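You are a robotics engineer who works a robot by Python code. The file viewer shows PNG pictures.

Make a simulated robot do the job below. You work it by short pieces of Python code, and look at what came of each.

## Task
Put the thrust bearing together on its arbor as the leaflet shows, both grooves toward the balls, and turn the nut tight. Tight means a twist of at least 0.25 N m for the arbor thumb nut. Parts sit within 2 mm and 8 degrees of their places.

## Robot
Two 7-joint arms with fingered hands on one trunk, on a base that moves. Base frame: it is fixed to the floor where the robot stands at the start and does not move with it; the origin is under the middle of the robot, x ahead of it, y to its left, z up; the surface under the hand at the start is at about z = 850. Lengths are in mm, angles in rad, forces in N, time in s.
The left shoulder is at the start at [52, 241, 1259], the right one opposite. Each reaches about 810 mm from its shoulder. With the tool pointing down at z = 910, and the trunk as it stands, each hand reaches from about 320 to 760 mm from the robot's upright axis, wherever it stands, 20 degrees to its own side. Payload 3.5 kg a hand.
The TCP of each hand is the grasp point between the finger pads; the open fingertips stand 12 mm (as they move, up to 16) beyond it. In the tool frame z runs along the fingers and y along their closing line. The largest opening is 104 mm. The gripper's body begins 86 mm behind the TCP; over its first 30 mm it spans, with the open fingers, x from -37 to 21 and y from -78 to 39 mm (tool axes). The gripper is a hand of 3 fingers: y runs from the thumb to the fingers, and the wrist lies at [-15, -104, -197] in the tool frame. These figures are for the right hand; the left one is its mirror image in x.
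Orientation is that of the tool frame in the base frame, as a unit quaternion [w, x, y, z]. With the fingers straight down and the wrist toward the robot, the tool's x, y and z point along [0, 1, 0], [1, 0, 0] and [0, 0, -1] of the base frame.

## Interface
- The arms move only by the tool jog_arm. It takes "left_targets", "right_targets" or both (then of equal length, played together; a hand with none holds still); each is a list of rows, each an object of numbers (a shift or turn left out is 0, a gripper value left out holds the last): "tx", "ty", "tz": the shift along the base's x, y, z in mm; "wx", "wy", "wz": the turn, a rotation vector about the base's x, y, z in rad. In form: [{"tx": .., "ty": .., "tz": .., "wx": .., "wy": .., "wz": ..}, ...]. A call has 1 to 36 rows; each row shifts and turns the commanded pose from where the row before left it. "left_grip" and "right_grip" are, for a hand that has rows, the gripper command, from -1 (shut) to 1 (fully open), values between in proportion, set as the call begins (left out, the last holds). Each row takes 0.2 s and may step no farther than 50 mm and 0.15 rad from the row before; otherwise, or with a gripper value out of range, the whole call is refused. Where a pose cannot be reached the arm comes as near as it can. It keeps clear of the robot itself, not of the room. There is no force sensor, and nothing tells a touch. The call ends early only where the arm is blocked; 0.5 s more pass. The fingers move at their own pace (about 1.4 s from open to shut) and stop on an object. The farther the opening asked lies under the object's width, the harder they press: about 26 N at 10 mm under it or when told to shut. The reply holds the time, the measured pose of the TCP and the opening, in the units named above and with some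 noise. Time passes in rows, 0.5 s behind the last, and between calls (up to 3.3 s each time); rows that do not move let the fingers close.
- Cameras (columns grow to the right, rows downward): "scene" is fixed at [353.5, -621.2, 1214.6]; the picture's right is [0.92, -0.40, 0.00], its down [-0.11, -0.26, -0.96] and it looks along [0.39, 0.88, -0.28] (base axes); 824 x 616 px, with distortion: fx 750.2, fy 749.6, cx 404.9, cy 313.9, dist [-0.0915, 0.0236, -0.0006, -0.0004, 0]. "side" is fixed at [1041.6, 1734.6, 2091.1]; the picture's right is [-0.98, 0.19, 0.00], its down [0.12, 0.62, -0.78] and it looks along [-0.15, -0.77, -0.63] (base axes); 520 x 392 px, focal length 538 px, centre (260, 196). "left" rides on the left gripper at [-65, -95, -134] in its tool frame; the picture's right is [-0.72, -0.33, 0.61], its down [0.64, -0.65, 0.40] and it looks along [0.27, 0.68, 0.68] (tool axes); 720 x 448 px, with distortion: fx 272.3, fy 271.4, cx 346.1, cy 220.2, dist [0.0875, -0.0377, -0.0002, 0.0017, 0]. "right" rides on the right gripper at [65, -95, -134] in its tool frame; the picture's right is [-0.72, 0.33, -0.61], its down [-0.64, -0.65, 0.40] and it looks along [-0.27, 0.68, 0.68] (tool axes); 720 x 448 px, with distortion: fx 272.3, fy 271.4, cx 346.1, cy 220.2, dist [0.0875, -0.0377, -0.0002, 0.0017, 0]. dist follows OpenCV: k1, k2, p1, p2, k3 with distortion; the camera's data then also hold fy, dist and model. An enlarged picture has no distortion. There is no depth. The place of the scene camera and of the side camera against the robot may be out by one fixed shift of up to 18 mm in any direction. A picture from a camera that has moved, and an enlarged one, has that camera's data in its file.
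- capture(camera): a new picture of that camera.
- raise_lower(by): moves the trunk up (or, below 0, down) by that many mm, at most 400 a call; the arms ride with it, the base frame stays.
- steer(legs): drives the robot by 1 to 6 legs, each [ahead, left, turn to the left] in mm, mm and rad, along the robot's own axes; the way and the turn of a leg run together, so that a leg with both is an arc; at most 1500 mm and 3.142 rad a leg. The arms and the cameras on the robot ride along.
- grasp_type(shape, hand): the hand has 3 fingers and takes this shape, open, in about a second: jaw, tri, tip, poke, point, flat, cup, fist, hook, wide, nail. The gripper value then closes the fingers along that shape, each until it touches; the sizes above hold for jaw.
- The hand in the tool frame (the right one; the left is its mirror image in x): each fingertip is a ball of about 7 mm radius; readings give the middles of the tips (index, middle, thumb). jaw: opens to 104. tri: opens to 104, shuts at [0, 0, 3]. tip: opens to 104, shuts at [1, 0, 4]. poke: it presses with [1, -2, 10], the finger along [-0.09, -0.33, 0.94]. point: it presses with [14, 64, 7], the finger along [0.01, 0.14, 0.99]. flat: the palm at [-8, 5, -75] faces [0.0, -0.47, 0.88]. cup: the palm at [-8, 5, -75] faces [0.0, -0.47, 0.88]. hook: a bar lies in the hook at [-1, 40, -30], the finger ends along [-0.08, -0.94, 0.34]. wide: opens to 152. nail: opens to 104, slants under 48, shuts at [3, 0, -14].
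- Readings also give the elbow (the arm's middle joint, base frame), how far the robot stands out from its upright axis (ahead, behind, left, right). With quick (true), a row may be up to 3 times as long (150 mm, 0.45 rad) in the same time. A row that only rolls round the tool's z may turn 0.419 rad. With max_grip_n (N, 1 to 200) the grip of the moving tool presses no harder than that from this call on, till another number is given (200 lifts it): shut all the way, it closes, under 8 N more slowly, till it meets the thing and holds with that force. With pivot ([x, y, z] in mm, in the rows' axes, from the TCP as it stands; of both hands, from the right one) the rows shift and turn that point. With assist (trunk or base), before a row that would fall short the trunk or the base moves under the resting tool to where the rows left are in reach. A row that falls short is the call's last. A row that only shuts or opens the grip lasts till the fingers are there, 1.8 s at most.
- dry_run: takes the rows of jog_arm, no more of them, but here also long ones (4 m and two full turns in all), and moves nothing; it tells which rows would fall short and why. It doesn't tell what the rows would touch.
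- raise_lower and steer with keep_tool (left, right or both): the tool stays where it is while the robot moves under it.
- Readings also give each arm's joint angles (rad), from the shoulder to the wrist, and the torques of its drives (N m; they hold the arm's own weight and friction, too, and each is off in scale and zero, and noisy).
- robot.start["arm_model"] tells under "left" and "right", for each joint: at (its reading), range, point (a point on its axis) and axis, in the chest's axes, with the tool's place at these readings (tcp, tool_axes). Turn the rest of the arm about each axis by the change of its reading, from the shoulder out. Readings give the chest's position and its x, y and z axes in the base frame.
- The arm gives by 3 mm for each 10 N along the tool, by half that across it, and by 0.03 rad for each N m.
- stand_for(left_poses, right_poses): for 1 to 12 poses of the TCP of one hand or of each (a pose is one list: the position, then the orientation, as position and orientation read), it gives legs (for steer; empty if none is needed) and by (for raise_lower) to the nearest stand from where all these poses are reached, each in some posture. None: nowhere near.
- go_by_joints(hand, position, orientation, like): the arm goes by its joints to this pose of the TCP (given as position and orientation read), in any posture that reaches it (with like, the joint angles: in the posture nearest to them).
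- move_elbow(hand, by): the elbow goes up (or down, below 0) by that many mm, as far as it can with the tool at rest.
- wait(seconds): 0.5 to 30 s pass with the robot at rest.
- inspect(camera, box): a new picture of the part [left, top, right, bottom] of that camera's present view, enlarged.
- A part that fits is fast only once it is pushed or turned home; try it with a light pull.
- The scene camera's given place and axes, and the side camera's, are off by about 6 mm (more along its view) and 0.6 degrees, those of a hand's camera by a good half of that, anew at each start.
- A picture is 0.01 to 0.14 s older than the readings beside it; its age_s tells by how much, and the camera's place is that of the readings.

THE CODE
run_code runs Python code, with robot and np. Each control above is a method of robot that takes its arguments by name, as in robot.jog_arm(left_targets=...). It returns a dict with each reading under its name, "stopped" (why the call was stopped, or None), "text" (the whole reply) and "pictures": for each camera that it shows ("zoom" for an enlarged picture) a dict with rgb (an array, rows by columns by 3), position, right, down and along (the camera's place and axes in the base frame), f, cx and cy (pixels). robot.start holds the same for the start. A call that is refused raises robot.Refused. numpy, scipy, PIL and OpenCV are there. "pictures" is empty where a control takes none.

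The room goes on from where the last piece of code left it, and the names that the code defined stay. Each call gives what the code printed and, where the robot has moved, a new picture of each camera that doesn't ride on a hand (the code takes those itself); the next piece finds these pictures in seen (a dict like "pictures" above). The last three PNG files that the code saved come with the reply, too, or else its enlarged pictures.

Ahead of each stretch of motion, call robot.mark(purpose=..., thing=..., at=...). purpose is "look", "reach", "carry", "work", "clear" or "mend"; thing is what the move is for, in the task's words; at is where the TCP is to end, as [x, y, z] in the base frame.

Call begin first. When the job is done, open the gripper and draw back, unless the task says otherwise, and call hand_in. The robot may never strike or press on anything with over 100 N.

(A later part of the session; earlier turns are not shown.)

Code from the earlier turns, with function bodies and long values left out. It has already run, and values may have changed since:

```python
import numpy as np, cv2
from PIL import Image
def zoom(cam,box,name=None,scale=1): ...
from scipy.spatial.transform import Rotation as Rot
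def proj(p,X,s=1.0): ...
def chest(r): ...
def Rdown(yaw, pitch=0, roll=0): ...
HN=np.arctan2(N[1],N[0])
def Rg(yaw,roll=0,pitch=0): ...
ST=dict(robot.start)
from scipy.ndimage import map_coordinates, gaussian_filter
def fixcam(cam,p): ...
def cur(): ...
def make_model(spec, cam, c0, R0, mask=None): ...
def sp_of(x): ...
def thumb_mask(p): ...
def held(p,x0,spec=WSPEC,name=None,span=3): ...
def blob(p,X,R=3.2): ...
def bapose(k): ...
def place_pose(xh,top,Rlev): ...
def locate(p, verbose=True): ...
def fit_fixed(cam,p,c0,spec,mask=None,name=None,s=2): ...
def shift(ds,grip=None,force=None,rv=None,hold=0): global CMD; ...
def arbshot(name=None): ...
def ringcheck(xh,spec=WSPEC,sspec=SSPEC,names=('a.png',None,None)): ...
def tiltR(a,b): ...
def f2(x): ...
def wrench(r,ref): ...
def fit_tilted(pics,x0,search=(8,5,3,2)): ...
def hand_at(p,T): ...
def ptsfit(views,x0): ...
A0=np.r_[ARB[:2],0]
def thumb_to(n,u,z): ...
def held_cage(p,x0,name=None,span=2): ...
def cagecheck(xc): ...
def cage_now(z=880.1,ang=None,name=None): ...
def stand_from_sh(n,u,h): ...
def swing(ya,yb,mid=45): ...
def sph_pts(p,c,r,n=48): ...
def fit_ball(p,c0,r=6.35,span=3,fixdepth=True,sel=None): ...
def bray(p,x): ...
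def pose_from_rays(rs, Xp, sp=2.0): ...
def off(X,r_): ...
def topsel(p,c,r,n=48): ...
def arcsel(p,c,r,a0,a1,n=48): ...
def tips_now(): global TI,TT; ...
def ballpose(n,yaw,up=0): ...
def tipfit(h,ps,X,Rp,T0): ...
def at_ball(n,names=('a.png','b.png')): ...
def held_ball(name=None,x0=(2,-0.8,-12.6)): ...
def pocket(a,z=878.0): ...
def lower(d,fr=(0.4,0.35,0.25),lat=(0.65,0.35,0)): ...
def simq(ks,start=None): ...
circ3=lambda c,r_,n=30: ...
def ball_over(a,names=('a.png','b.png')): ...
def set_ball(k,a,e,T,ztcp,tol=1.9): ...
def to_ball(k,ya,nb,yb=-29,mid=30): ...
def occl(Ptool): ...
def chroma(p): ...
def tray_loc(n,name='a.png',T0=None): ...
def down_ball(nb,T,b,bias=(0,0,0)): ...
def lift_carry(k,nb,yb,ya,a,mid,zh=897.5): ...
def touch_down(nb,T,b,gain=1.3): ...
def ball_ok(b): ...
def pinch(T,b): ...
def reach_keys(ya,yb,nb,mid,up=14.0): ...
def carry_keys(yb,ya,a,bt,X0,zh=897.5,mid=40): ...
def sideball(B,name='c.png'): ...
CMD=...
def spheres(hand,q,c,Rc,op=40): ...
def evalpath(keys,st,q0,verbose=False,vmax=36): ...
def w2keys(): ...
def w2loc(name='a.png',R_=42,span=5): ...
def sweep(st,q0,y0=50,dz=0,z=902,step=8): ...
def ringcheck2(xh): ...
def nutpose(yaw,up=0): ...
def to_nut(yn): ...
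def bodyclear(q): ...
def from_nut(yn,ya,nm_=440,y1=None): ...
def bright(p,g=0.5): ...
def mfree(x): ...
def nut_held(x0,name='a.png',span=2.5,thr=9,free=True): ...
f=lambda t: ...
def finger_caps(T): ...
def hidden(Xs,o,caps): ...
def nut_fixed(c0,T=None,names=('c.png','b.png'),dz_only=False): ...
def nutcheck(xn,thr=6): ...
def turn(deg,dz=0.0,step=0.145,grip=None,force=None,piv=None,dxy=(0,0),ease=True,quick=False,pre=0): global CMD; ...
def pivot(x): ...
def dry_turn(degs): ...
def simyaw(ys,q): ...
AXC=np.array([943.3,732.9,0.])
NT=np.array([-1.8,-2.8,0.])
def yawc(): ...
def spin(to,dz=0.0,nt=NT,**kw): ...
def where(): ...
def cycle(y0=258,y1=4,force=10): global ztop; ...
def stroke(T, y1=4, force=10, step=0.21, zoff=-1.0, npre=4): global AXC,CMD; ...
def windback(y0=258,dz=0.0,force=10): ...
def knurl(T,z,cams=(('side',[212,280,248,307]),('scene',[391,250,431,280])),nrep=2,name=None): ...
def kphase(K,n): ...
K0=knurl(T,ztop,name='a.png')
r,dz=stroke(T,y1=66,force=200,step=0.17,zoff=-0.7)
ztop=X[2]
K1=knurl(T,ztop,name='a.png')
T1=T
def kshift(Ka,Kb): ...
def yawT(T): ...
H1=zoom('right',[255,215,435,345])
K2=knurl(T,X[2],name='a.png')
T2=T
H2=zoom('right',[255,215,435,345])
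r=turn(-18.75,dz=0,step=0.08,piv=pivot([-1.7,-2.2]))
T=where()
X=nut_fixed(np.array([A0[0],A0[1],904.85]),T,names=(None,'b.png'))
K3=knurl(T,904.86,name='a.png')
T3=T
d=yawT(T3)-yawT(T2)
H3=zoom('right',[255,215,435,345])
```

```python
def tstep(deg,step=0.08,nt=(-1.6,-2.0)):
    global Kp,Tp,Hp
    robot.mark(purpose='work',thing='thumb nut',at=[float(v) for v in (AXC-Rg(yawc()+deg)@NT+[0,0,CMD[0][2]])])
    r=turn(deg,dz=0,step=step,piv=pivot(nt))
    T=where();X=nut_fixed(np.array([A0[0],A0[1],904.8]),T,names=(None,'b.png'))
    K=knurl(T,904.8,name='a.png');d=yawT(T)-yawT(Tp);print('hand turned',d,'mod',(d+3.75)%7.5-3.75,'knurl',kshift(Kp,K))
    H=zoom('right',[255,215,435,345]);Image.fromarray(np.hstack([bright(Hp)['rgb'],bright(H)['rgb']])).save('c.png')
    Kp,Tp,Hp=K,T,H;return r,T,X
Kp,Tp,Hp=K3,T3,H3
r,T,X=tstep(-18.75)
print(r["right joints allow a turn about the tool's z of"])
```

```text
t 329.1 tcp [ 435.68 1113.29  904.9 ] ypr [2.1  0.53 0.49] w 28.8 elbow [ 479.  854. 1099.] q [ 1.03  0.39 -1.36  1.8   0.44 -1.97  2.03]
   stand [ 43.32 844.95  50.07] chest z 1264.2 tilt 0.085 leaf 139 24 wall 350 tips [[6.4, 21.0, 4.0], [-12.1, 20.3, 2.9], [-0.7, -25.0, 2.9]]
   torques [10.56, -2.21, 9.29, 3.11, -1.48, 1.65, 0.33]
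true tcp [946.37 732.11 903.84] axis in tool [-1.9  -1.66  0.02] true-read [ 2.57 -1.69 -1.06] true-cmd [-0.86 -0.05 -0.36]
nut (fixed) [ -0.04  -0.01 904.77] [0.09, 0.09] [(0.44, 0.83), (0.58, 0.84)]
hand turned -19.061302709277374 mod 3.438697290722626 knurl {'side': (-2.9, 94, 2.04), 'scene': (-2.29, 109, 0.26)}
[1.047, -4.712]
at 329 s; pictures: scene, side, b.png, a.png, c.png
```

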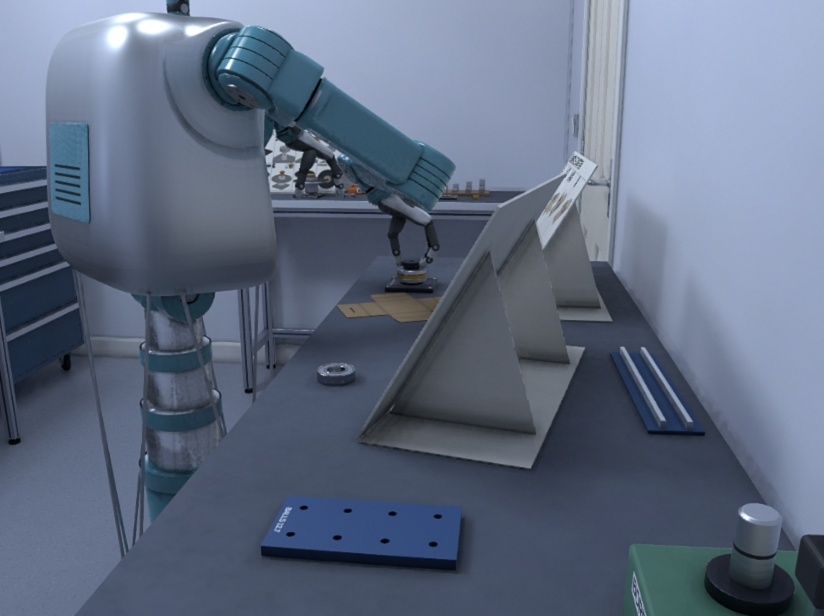

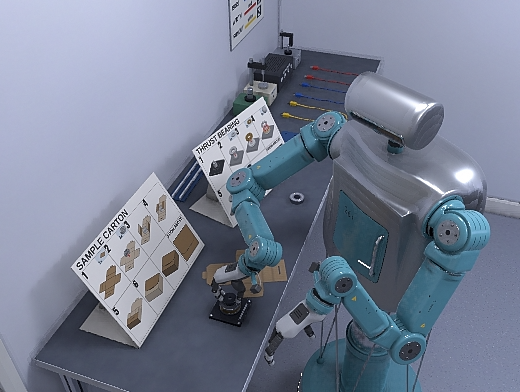

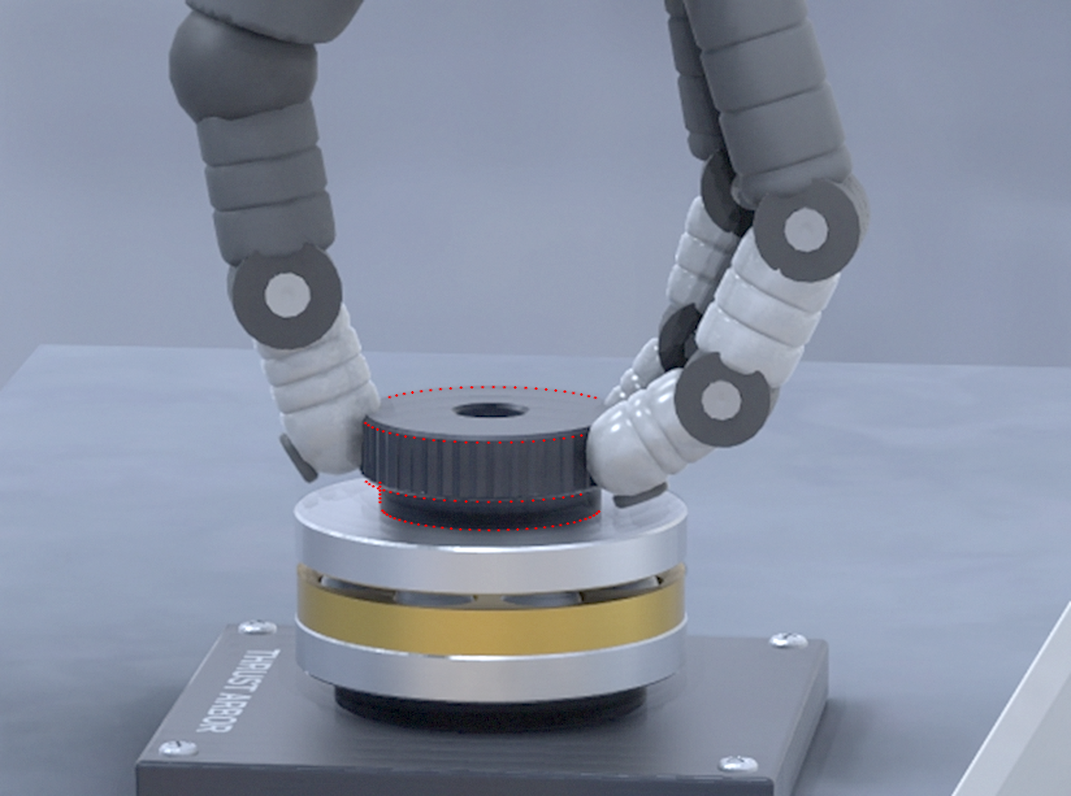

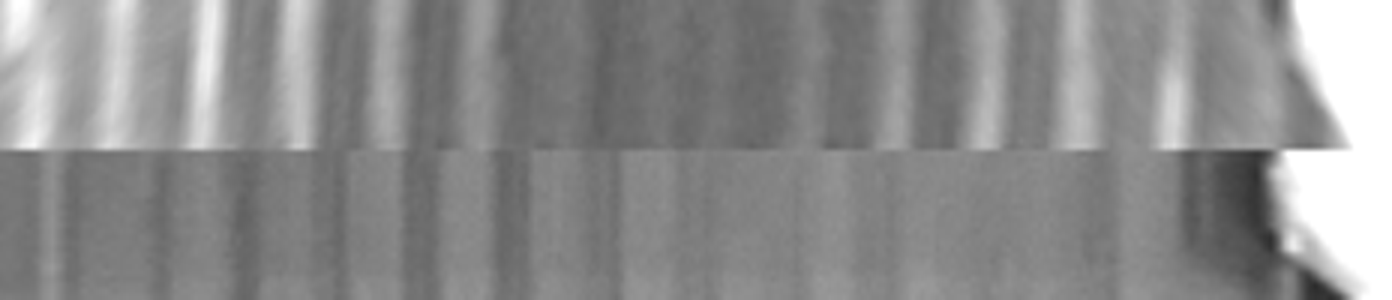

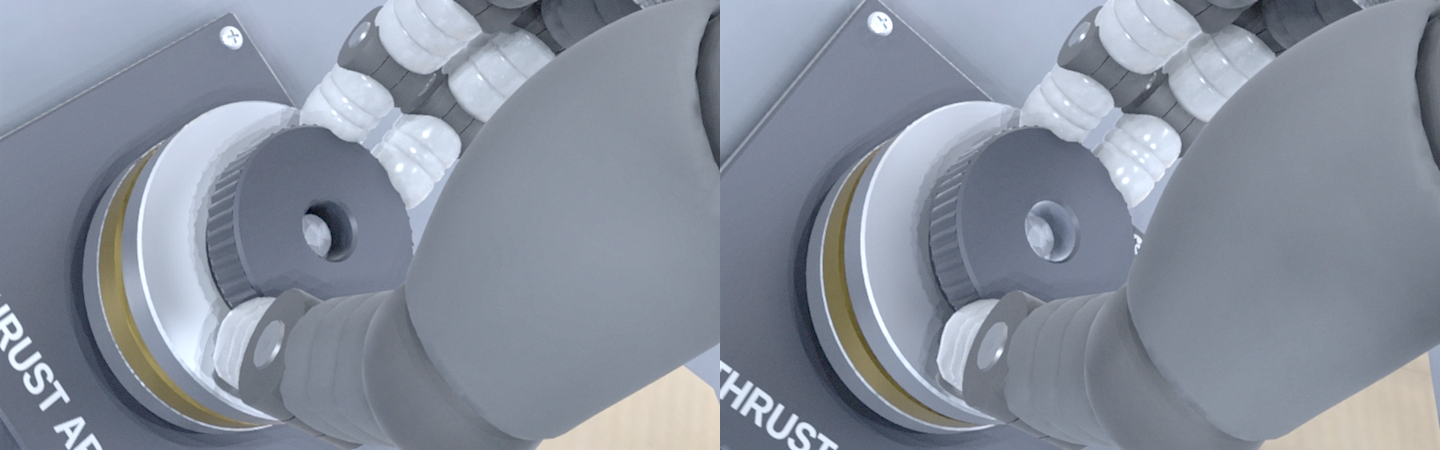

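```python
pv=pivot([-1.7,-1.9]);dry_turn([-45])
r,T,X=tstep(-18.75,step=0.07,nt=(-1.7,-1.9))
print(r["right joints allow a turn about the tool's z of"])
```

```text
[-45] every row is in reach
right fingertips at the last pose, as now bent (base frame): [[957.0, 715.0, 902.0], [940.0, 711.0, 903.0], [937.0, 758.0, 903.0]]
t 330.6 tcp [ 436.38 1113.47  904.3 ] ypr [-16.78   0.71   0.17] w 29.1 elbow [ 479.  893. 1136.] q [ 1.2   0.31 -1.53  1.65  0.73 -2.01  2.43]
   stand [ 43.32 844.95  50.07] chest z 1264.7 tilt 0.085 leaf 141 24 wall 351 tips [[6.4, 21.0, 4.0], [-12.0, 21.2, 3.9], [-1.1, -24.4, 2.6]]
   torques [11.24, -1.61, 9.07, 2.21, -0.96, 0.41, 0.18]
true tcp [946.28 731.48 904.02] axis in tool [-1.83 -1.37  0.02] true-read [ 1.78 -2.12 -0.28] true-cmd [-1.01  0.15 -0.18]
nut (fixed) [ -0.13  -0.09 904.68] [0.25, 0.25] [(0.4, 0.67), (0.56, 0.79)]
hand turned -18.573276580297765 mod -3.5732765802977653 knurl {'side': (-3.6, 43, 0.68), 'scene': (-0.65, 40, 0.31)}
[0.698, -2.094]
at 331 s; pictures: scene, side, b.png, a.png, c.png
```

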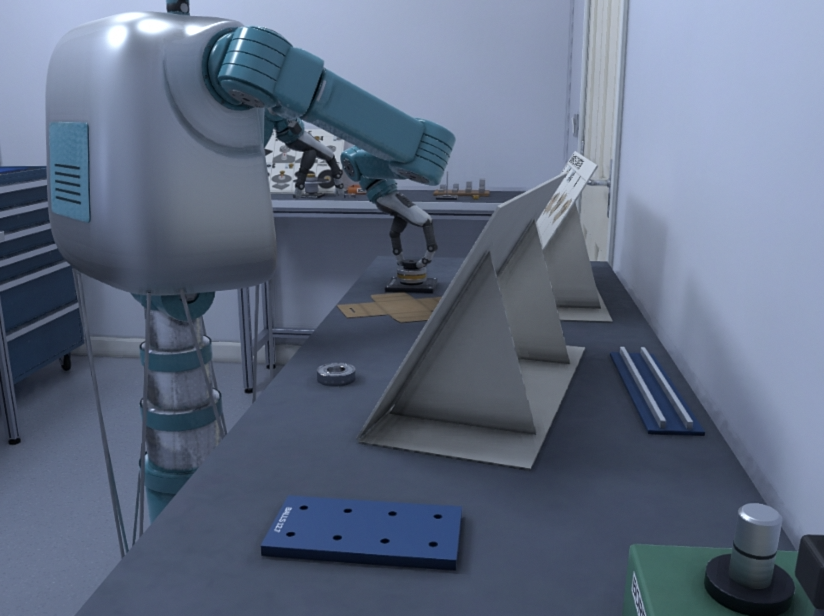

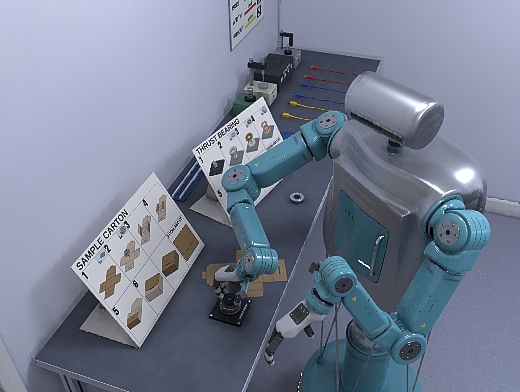

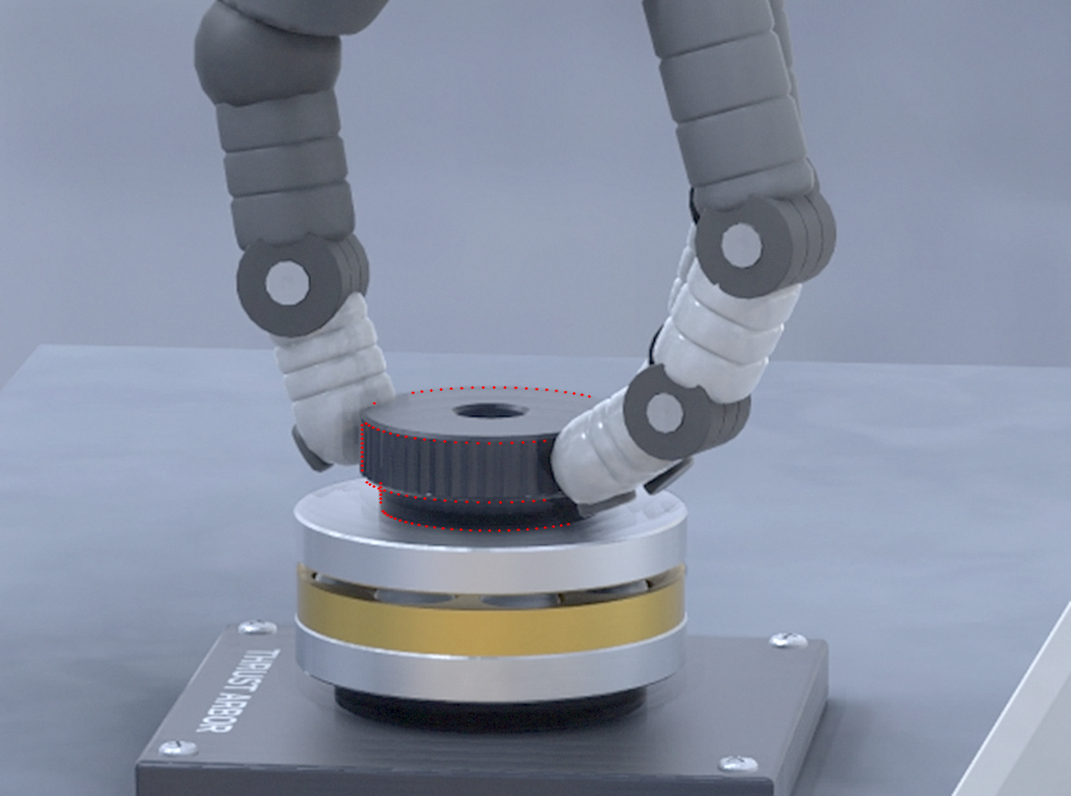

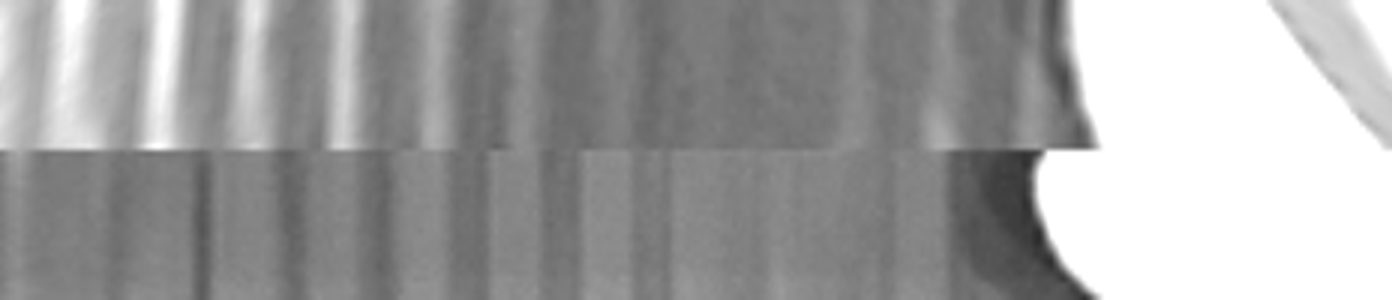

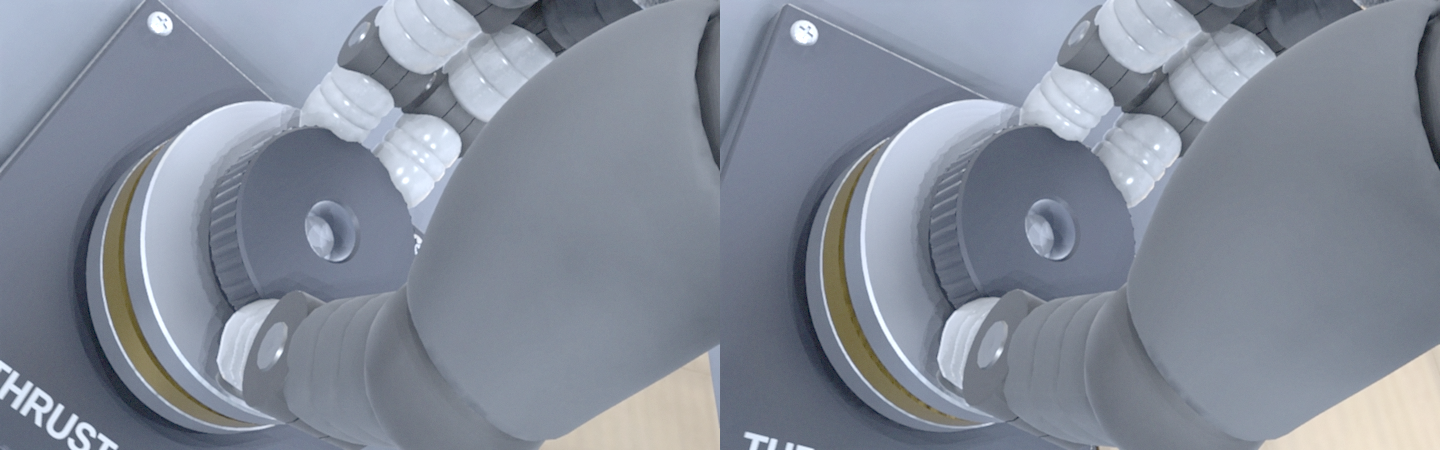

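```python
def kshift(Ka,Kb):
    o={}
    for cam in Ka:
        a,h1,w1=Ka[cam];_,h2,w2=Kb[cam]
        for sd in (-1,1):
            u_=(a-a.mean())*sd;w=w1*w2*(u_>8)*(u_<50)
            if w.sum()<60: continue
            c1=(h1*w*np.exp(-48j*np.radians(a))).sum();c2=(h2*w*np.exp(-48j*np.radians(a))).sum()
            o[cam,sd]=(round(float(-np.degrees(np.angle(c2/c1))/48),2),int(w.sum()),round(float(abs(c2)/w.sum()),2))
    return o
r,T,X=tstep(-26.25,step=0.07,nt=(-1.7,-1.7))
print(r["right joints allow a turn about the tool's z of"])
```

```text
t 332.5 tcp [ 437.54 1112.3   903.8 ] ypr [-42.69   0.31  -0.19] w 29.0 elbow [ 467.  924. 1156.] q [ 1.31  0.21 -1.62  1.41  1.07 -2.02  2.82]
   stand [ 43.24 844.9   50.07] chest z 1263.5 tilt 0.086 leaf 151 24 wall 364 tips [[6.4, 21.0, 4.0], [-12.0, 21.2, 3.9], [-1.7, -25.1, 2.9]]
   torques [12.92, -0.94, 9.45, 0.96, -1.18, -0.89, 0.28]
true tcp [946.25 730.78 904.5 ] axis in tool [-2.02 -1.09  0.02] true-read [ 1.35 -1.22  0.7 ] true-cmd [-0.75  0.5   0.3 ]
nut (fixed) [ -0.19  -1.07 904.91] [0.28, 0.28] [(0.34, 0.52), (0.46, 0.84)]
hand turned -26.063154043924435 mod -3.5631540439244347 knurl {('side', -1): (-1.7, 111, 2.37), ('scene', -1): (-1.64, 155, 1.23)}
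[0.175, -2.618]
at 333 s; pictures: scene, side, b.png, a.png, c.png
```

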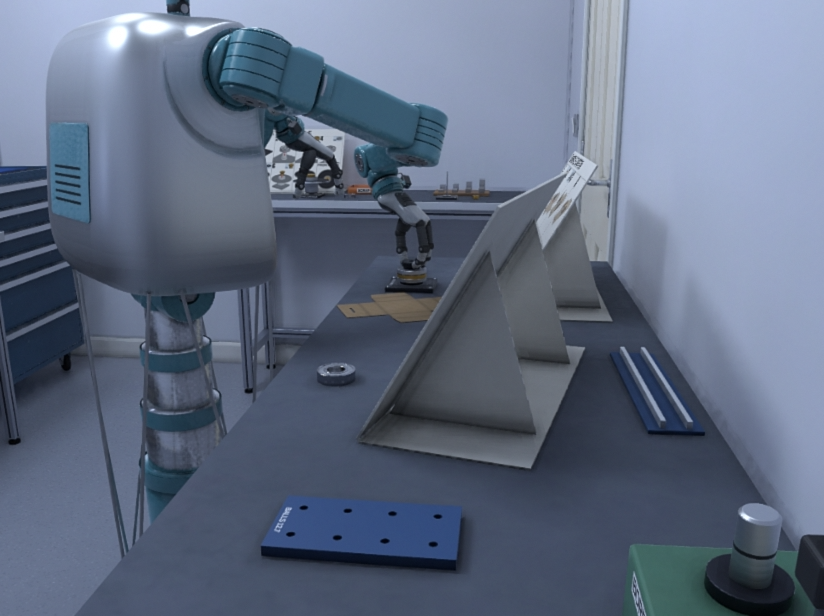

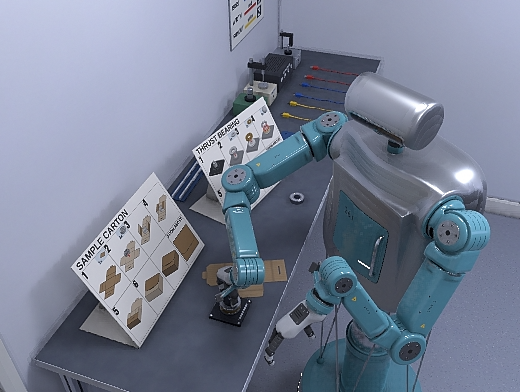

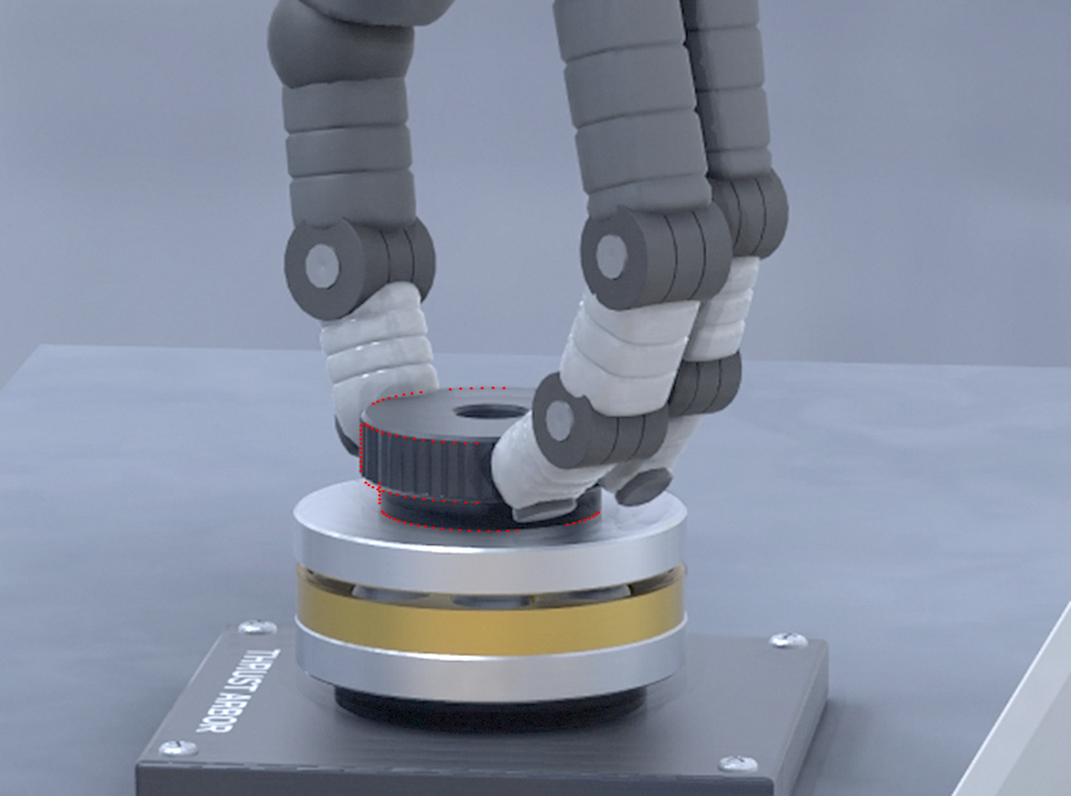

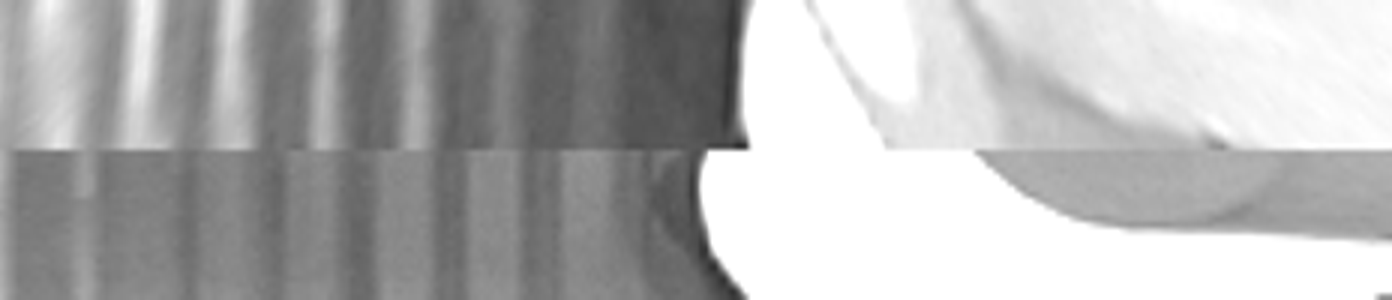

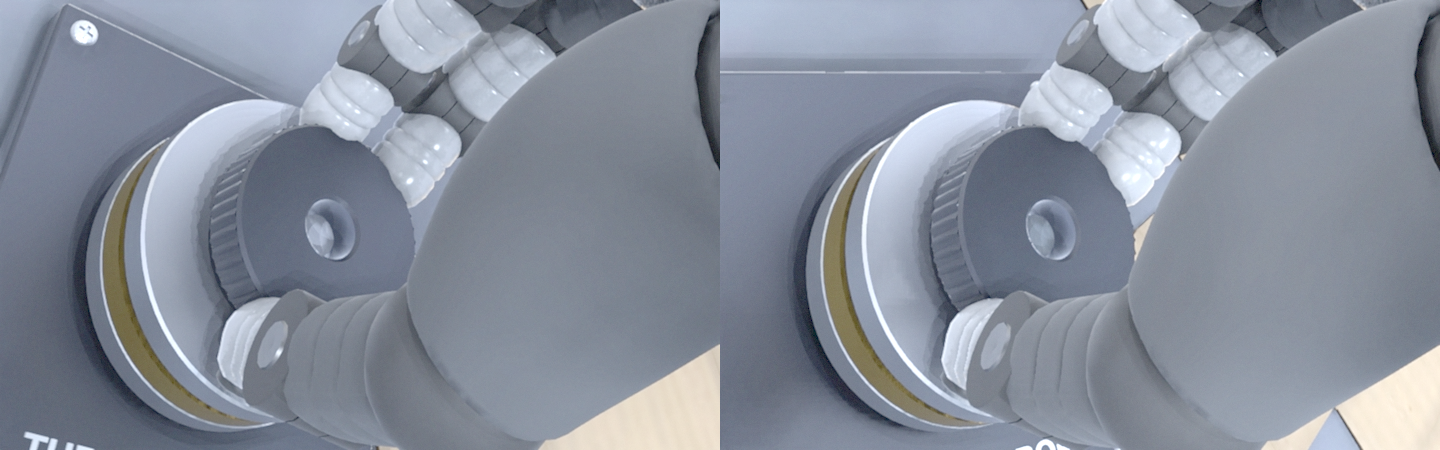

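```python
c,Rc=chest(ST);q0=np.array(ST['right_joint angles']);ax0=cur()[0]+pivot([-1.7,-2.0])
q1=simyaw(np.arange(-30,100,13),q0)
pv=pivot([-1.7,-2.0]);dry_turn([115,-100]);print(yawc(),CMD[0])
```

```text
-30 [ 1.34  0.25 -1.69  1.53  1.   -1.96  2.69] 0.0 leaf 143 24 elbow [ 476.  915. 1166.]
-17 [ 1.38  0.3  -1.75  1.64  0.93 -1.88  2.56] 0.0 leaf 139 24 elbow [ 487.  906. 1174.]
-4 [ 1.41  0.35 -1.81  1.75  0.85 -1.79  2.42] 0.0 leaf 138 24 elbow [ 498.  895. 1184.]
9 [ 1.45  0.41 -1.87  1.84  0.77 -1.68  2.28] 0.0 leaf 138 24 elbow [ 509.  883. 1193.]
22 [ 1.48  0.47 -1.93  1.92  0.69 -1.55  2.13] 0.0 leaf 140 24 elbow [ 520.  868. 1203.]
35 [ 1.52  0.53 -1.98  1.98  0.61 -1.39  1.97] 0.0 leaf 145 24 elbow [ 530.  851. 1213.]
48 [ 1.56  0.6  -2.03  2.01  0.56 -1.22  1.81] 0.0 leaf 151 24 elbow [ 538.  834. 1222.]
61 [ 1.6   0.65 -2.08  2.02  0.53 -1.02  1.62] 0.0 leaf 155 18 elbow [ 545.  819. 1233.]
74 [ 1.65  0.69 -2.14  2.    0.55 -0.8   1.43] 0.0 leaf 156 18 elbow [ 549.  809. 1245.]
87 [ 1.73  0.68 -2.24  1.95  0.62 -0.57  1.23] 0.0 leaf 167 18 elbow [ 549.  809. 1263.]
[115, -100] every row is in reach
right fingertips at the last pose, as now bent (base frame): [[962.0, 719.0, 902.0], [946.0, 710.0, 902.0], [931.0, 754.0, 903.0]]
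-42.75000000000001 [946.99 730.28 904.2 ]
at 333 s; pictures: scene, side
```

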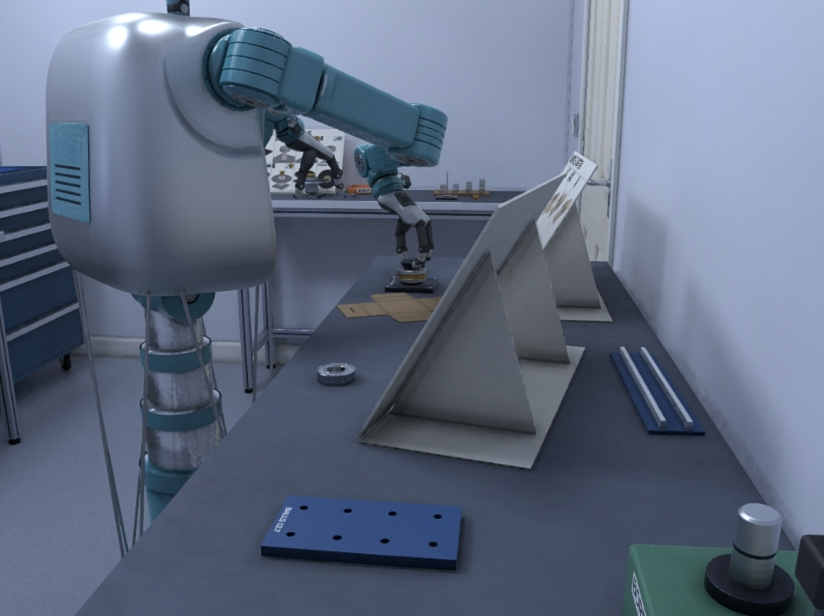

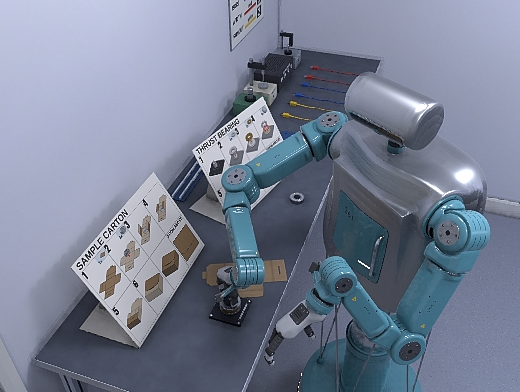

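```python
def ballang(name=None):
    # angle of the balls seen in the gap, from the scene camera
    S=[]
    for k in range(2):
        p=fixcam('scene',zoom('scene',[391,255,431,285]));o=p['position'];a0=np.round(np.degrees(np.arctan2(o[1]-A0[1],o[0]-A0[0])));a=a0+np.arange(-50,50,0.25)
        zs=np.arange(885,875,-0.1);P=np.array([[A0[0]+25*np.cos(np.radians(t)),A0[1]+25*np.sin(np.radians(t)),zz] for zz in zs for t in a]);uv=proj(p,P)
        S.append(np.stack([map_coordinates(p['rgb'][...,c_].astype(float),[uv[:,1],uv[:,0]],order=1).reshape(len(zs),-1) for c_ in range(3)],-1))
    return np.mean(S,0)
B0=ballang()
r=windback(62,dz=0,force=200)
print(r["right joints allow a turn about the tool's z of"])
T=where();X=nut_fixed(np.array([A0[0],A0[1],904.6]),T,names=(None,'b.png'))
K=knurl(T,904.7,name='a.png');print(kshift(Kp,K));Kp=K;Tp=T;Hp=zoom('right',[255,215,435,345])
B1=ballang();Image.fromarray(np.clip(np.vstack([B0,B1])*1.5,0,255).astype(np.uint8)).resize((1200,600)).save('c.png')
```

```text
turn 104.8 pivot [-2.99  0.97 -0.  ] dxy [ 1.29 -0.15]
t 336.0 tcp [ 435.37 1116.94  904.8 ] ypr [61.84  0.23  0.01] w 62.9 elbow [ 545.  820. 1237.] q [ 1.6   0.65 -2.09  2.01  0.54 -1.01  1.61]
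   stand [ 43.32 844.95  50.07] chest z 1265.9 tilt 0.085 leaf 157 18 wall 284 tips [[6.0, 39.0, 4.7], [-11.0, 38.6, 4.6], [0.4, -40.4, 2.7]]
   torques [9.74, -0.14, 7.93, 1.33, -0.64, 0.02, 0.0]
[2.094, -0.698]
true tcp [946.22 735.89 904.57] axis in tool [-2.82 -4.3   0.02] true-read [ 0.82 -1.21 -0.23] true-cmd [0.76 1.65 0.37]
nut (fixed) [ -0.2   -0.03 904.67] [0.15, 0.15] [(0.45, 0.71), (0.53, 0.68)]
{('side', -1): (-0.02, 147, 2.21), ('scene', -1): (0.2, 117, 1.45)}
at 336 s; pictures: scene, side, b.png, a.png, c.png
```

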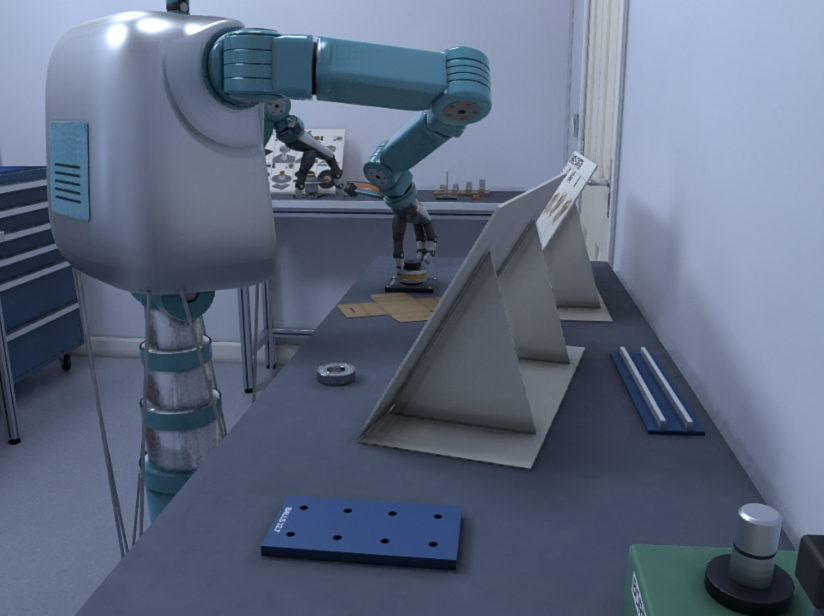

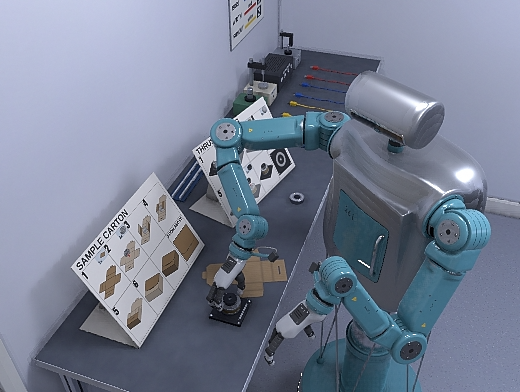

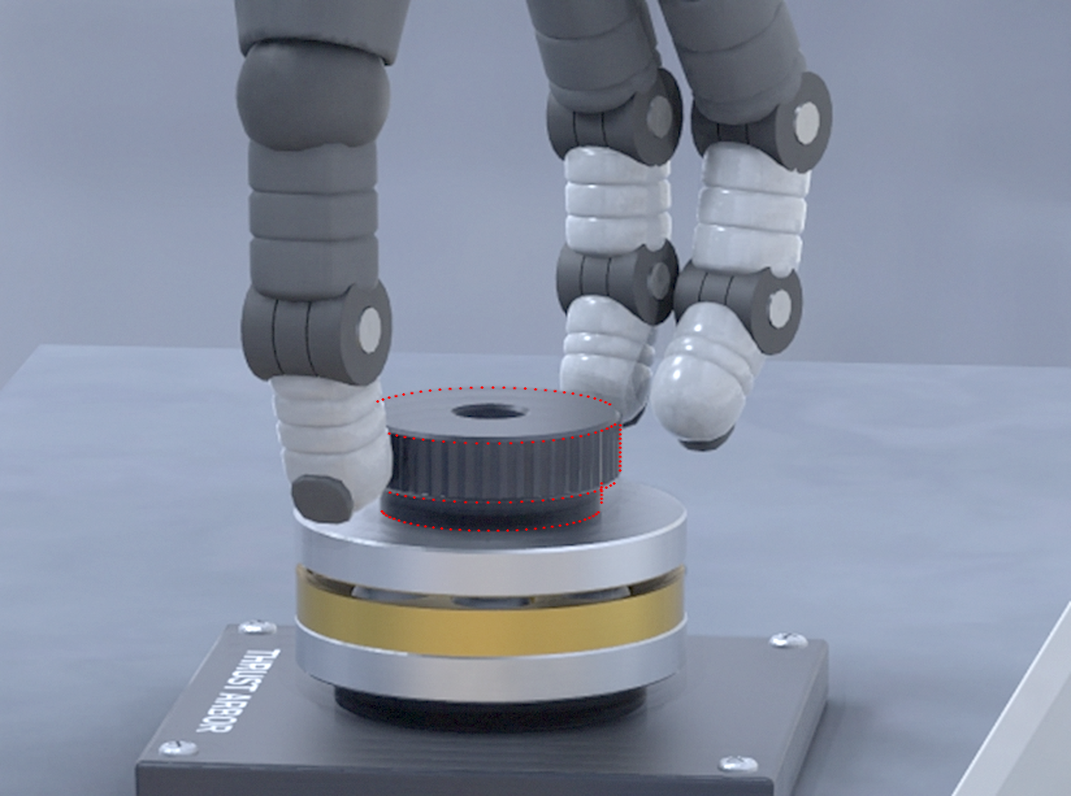

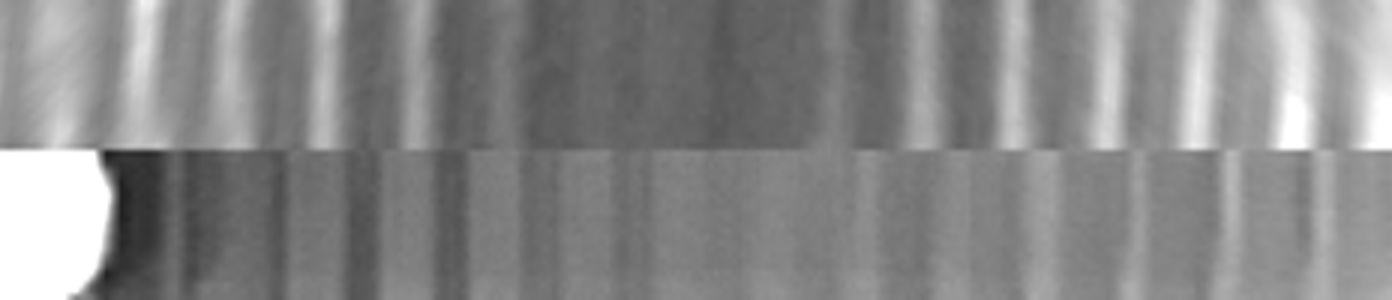

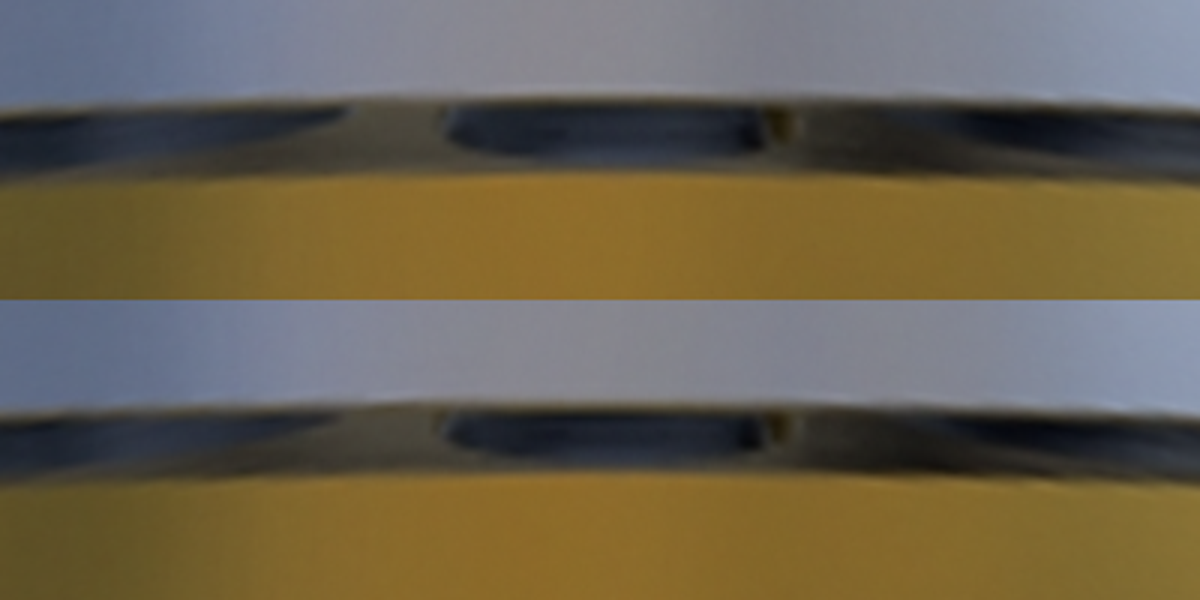

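```python
NT=np.array([-1.8,-2.2,0.]);ztop=904.67
r,dz=stroke(T,y1=62-26.25,force=200,step=0.07,zoff=-0.8,npre=5)
T=where();X=nut_fixed(np.array([A0[0],A0[1],904.6]),T,names=(None,'b.png'))
K=knurl(T,904.7);d=yawT(T)-yawT(Tp);print('hand turned',d,'mod',(d+3.75)%7.5-3.75,'knurl',kshift(Kp,K));Kp=K;Tp=T
H=zoom('right',[255,215,435,345]);Image.fromarray(np.hstack([bright(H1)['rgb'],bright(H)['rgb']])).save('a.png');Hp=H
B2=ballang();Image.fromarray(np.clip(np.vstack([B1,B2])*1.5,0,255).astype(np.uint8)).resize((1200,600)).save('c.png')
```

```text
corr [-1.28 -1.96 -0.71] pivot [-0.95 -2.68 -0.  ] turn -26.249999999999986
t 338.9 tcp [ 435.89 1116.44  906.  ] ypr [35.87  0.16  0.2 ] w 25.5 elbow [ 532.  851. 1216.] q [ 1.52  0.53 -1.98  1.99  0.62 -1.39  1.97]
   stand [ 43.32 844.95  50.07] chest z 1264.6 tilt 0.086 leaf 147 24 wall 298 tips [[7.3, 17.9, 4.3], [-10.9, 20.4, 4.9], [-2.8, -26.6, 3.2]]
   torques [8.52, 1.09, 6.08, 1.41, 0.58, -1.25, 0.08]
true tcp [945.9  734.96 904.83] axis in tool [-3.53 -2.22  0.  ] true-read [ 0.3  -1.44 -1.17] true-cmd [-0.13  1.73  1.08]
nut (fixed) [ -0.21  -0.13 904.52] [0.17, 0.17] [(0.41, 0.78), (0.54, 0.7)]
hand turned -26.15321024009114 mod -3.6532102400911413 knurl {('side', 1): (2.6, 108, 1.9), ('scene', -1): (2.71, 122, 1.58), ('scene', 1): (2.69, 168, 1.22)}
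at 339 s; pictures: scene, side, b.png, a.png, c.png
```

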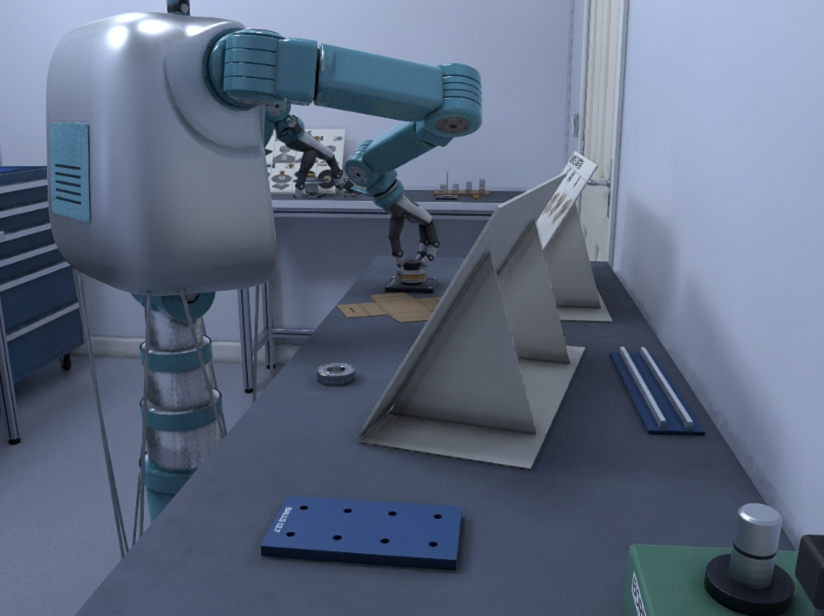

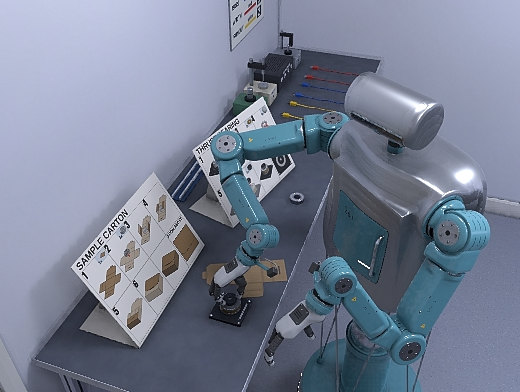

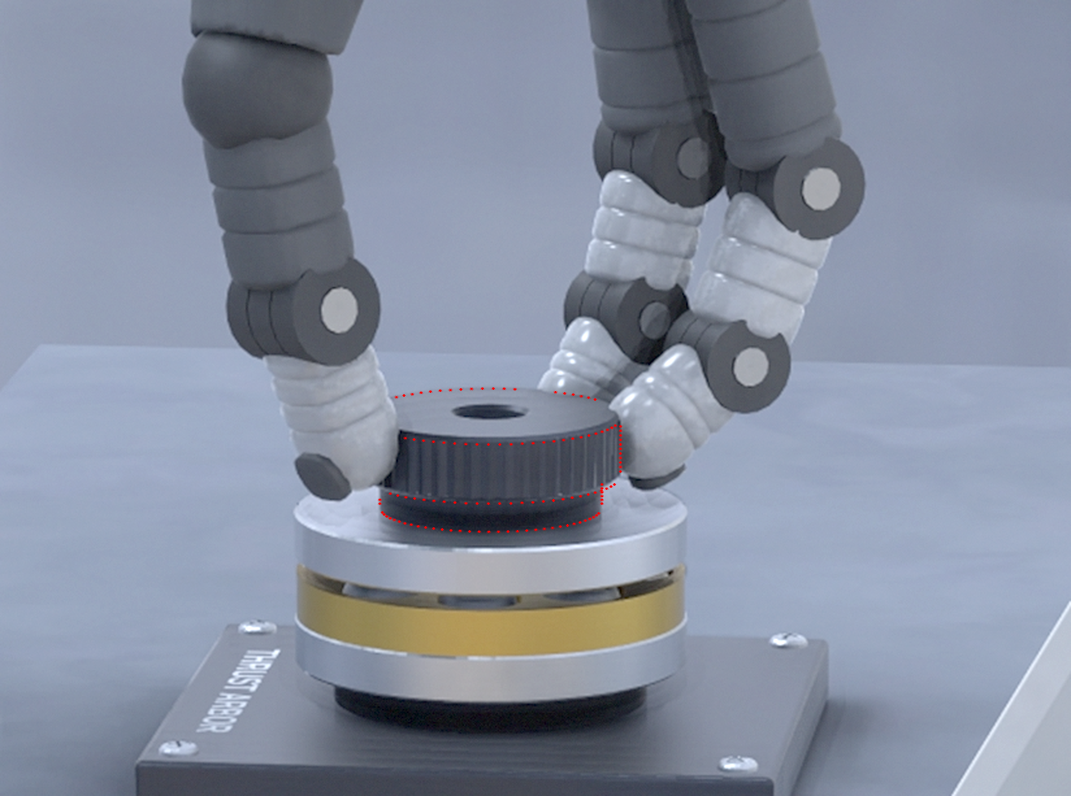

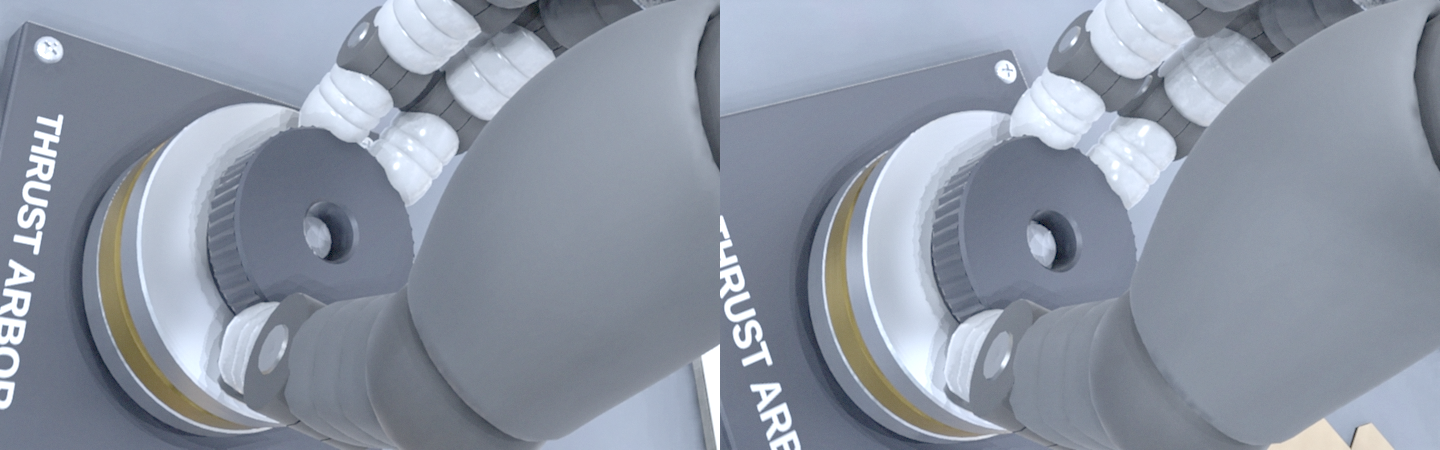

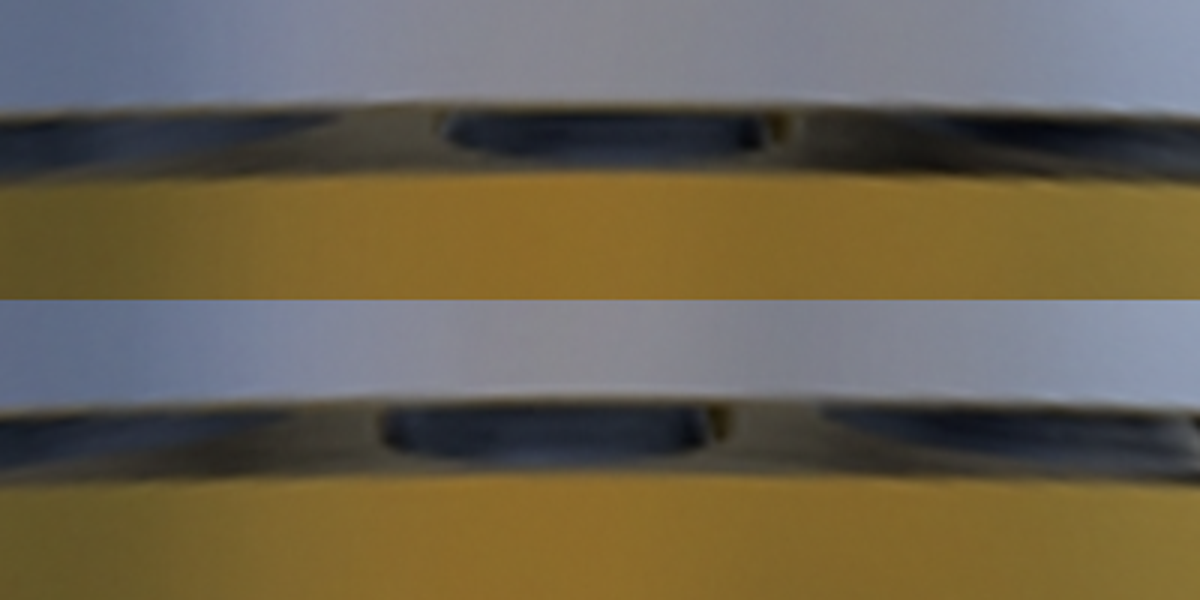

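```python
Rb=ST
robot.mark(purpose='work',thing='thumb nut',at=[float(v) for v in (AXC-Rg(yawc()-15)@NT+[0,0,CMD[0][2]])])
r=turn(-15,dz=0,step=0.06,piv=pivot((-3.0,-2.2)))
T=where();X=nut_fixed(np.array([A0[0],A0[1],904.55]),T,names=(None,'b.png'))
K=knurl(T,904.7);d=yawT(T)-yawT(Tp);print('hand turned',d,'mod',(d+3.75)%7.5-3.75,'knurl',kshift(Kp,K));Kp=K;Tp=T
H=zoom('right',[255,215,435,345]);Image.fromarray(np.hstack([bright(Hp)['rgb'],bright(H)['rgb']])).save('a.png');Hp=H
B3=ballang();Image.fromarray(np.clip(np.vstack([B2,B3])*1.5,0,255).astype(np.uint8)).resize((1200,600)).save('c.png')
```

```text
t 340.3 tcp [ 435.7 1115.4  905.1] ypr [21.43  0.15  0.07] w 26.1 elbow [ 518.  871. 1206.] q [ 1.5   0.46 -1.93  1.93  0.7  -1.55  2.15]
   stand [ 43.32 844.95  50.07] chest z 1263.8 tilt 0.087 leaf 141 24 wall 308 tips [[7.3, 17.9, 4.3], [-10.7, 20.0, 3.9], [-1.7, -27.8, 3.2]]
   torques [8.63, 0.6, 6.3, 1.26, 0.51, -1.13, 0.16]
true tcp [946.89 733.72 904.73] axis in tool [-2.91 -2.45  0.01] true-read [ 1.99 -1.88 -0.37] true-cmd [0.1  1.09 0.98]
nut (fixed) [ -0.19  -0.07 904.52] [0.14, 0.14] [(0.42, 0.78), (0.51, 0.71)]
hand turned -14.319207347633746 mod 0.6807926523662537 knurl {('side', 1): (-0.16, 128, 1.42), ('scene', -1): (-0.05, 122, 1.42), ('scene', 1): (0.03, 168, 0.9)}
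at 340 s; pictures: scene, side, b.png, a.png, c.png
```

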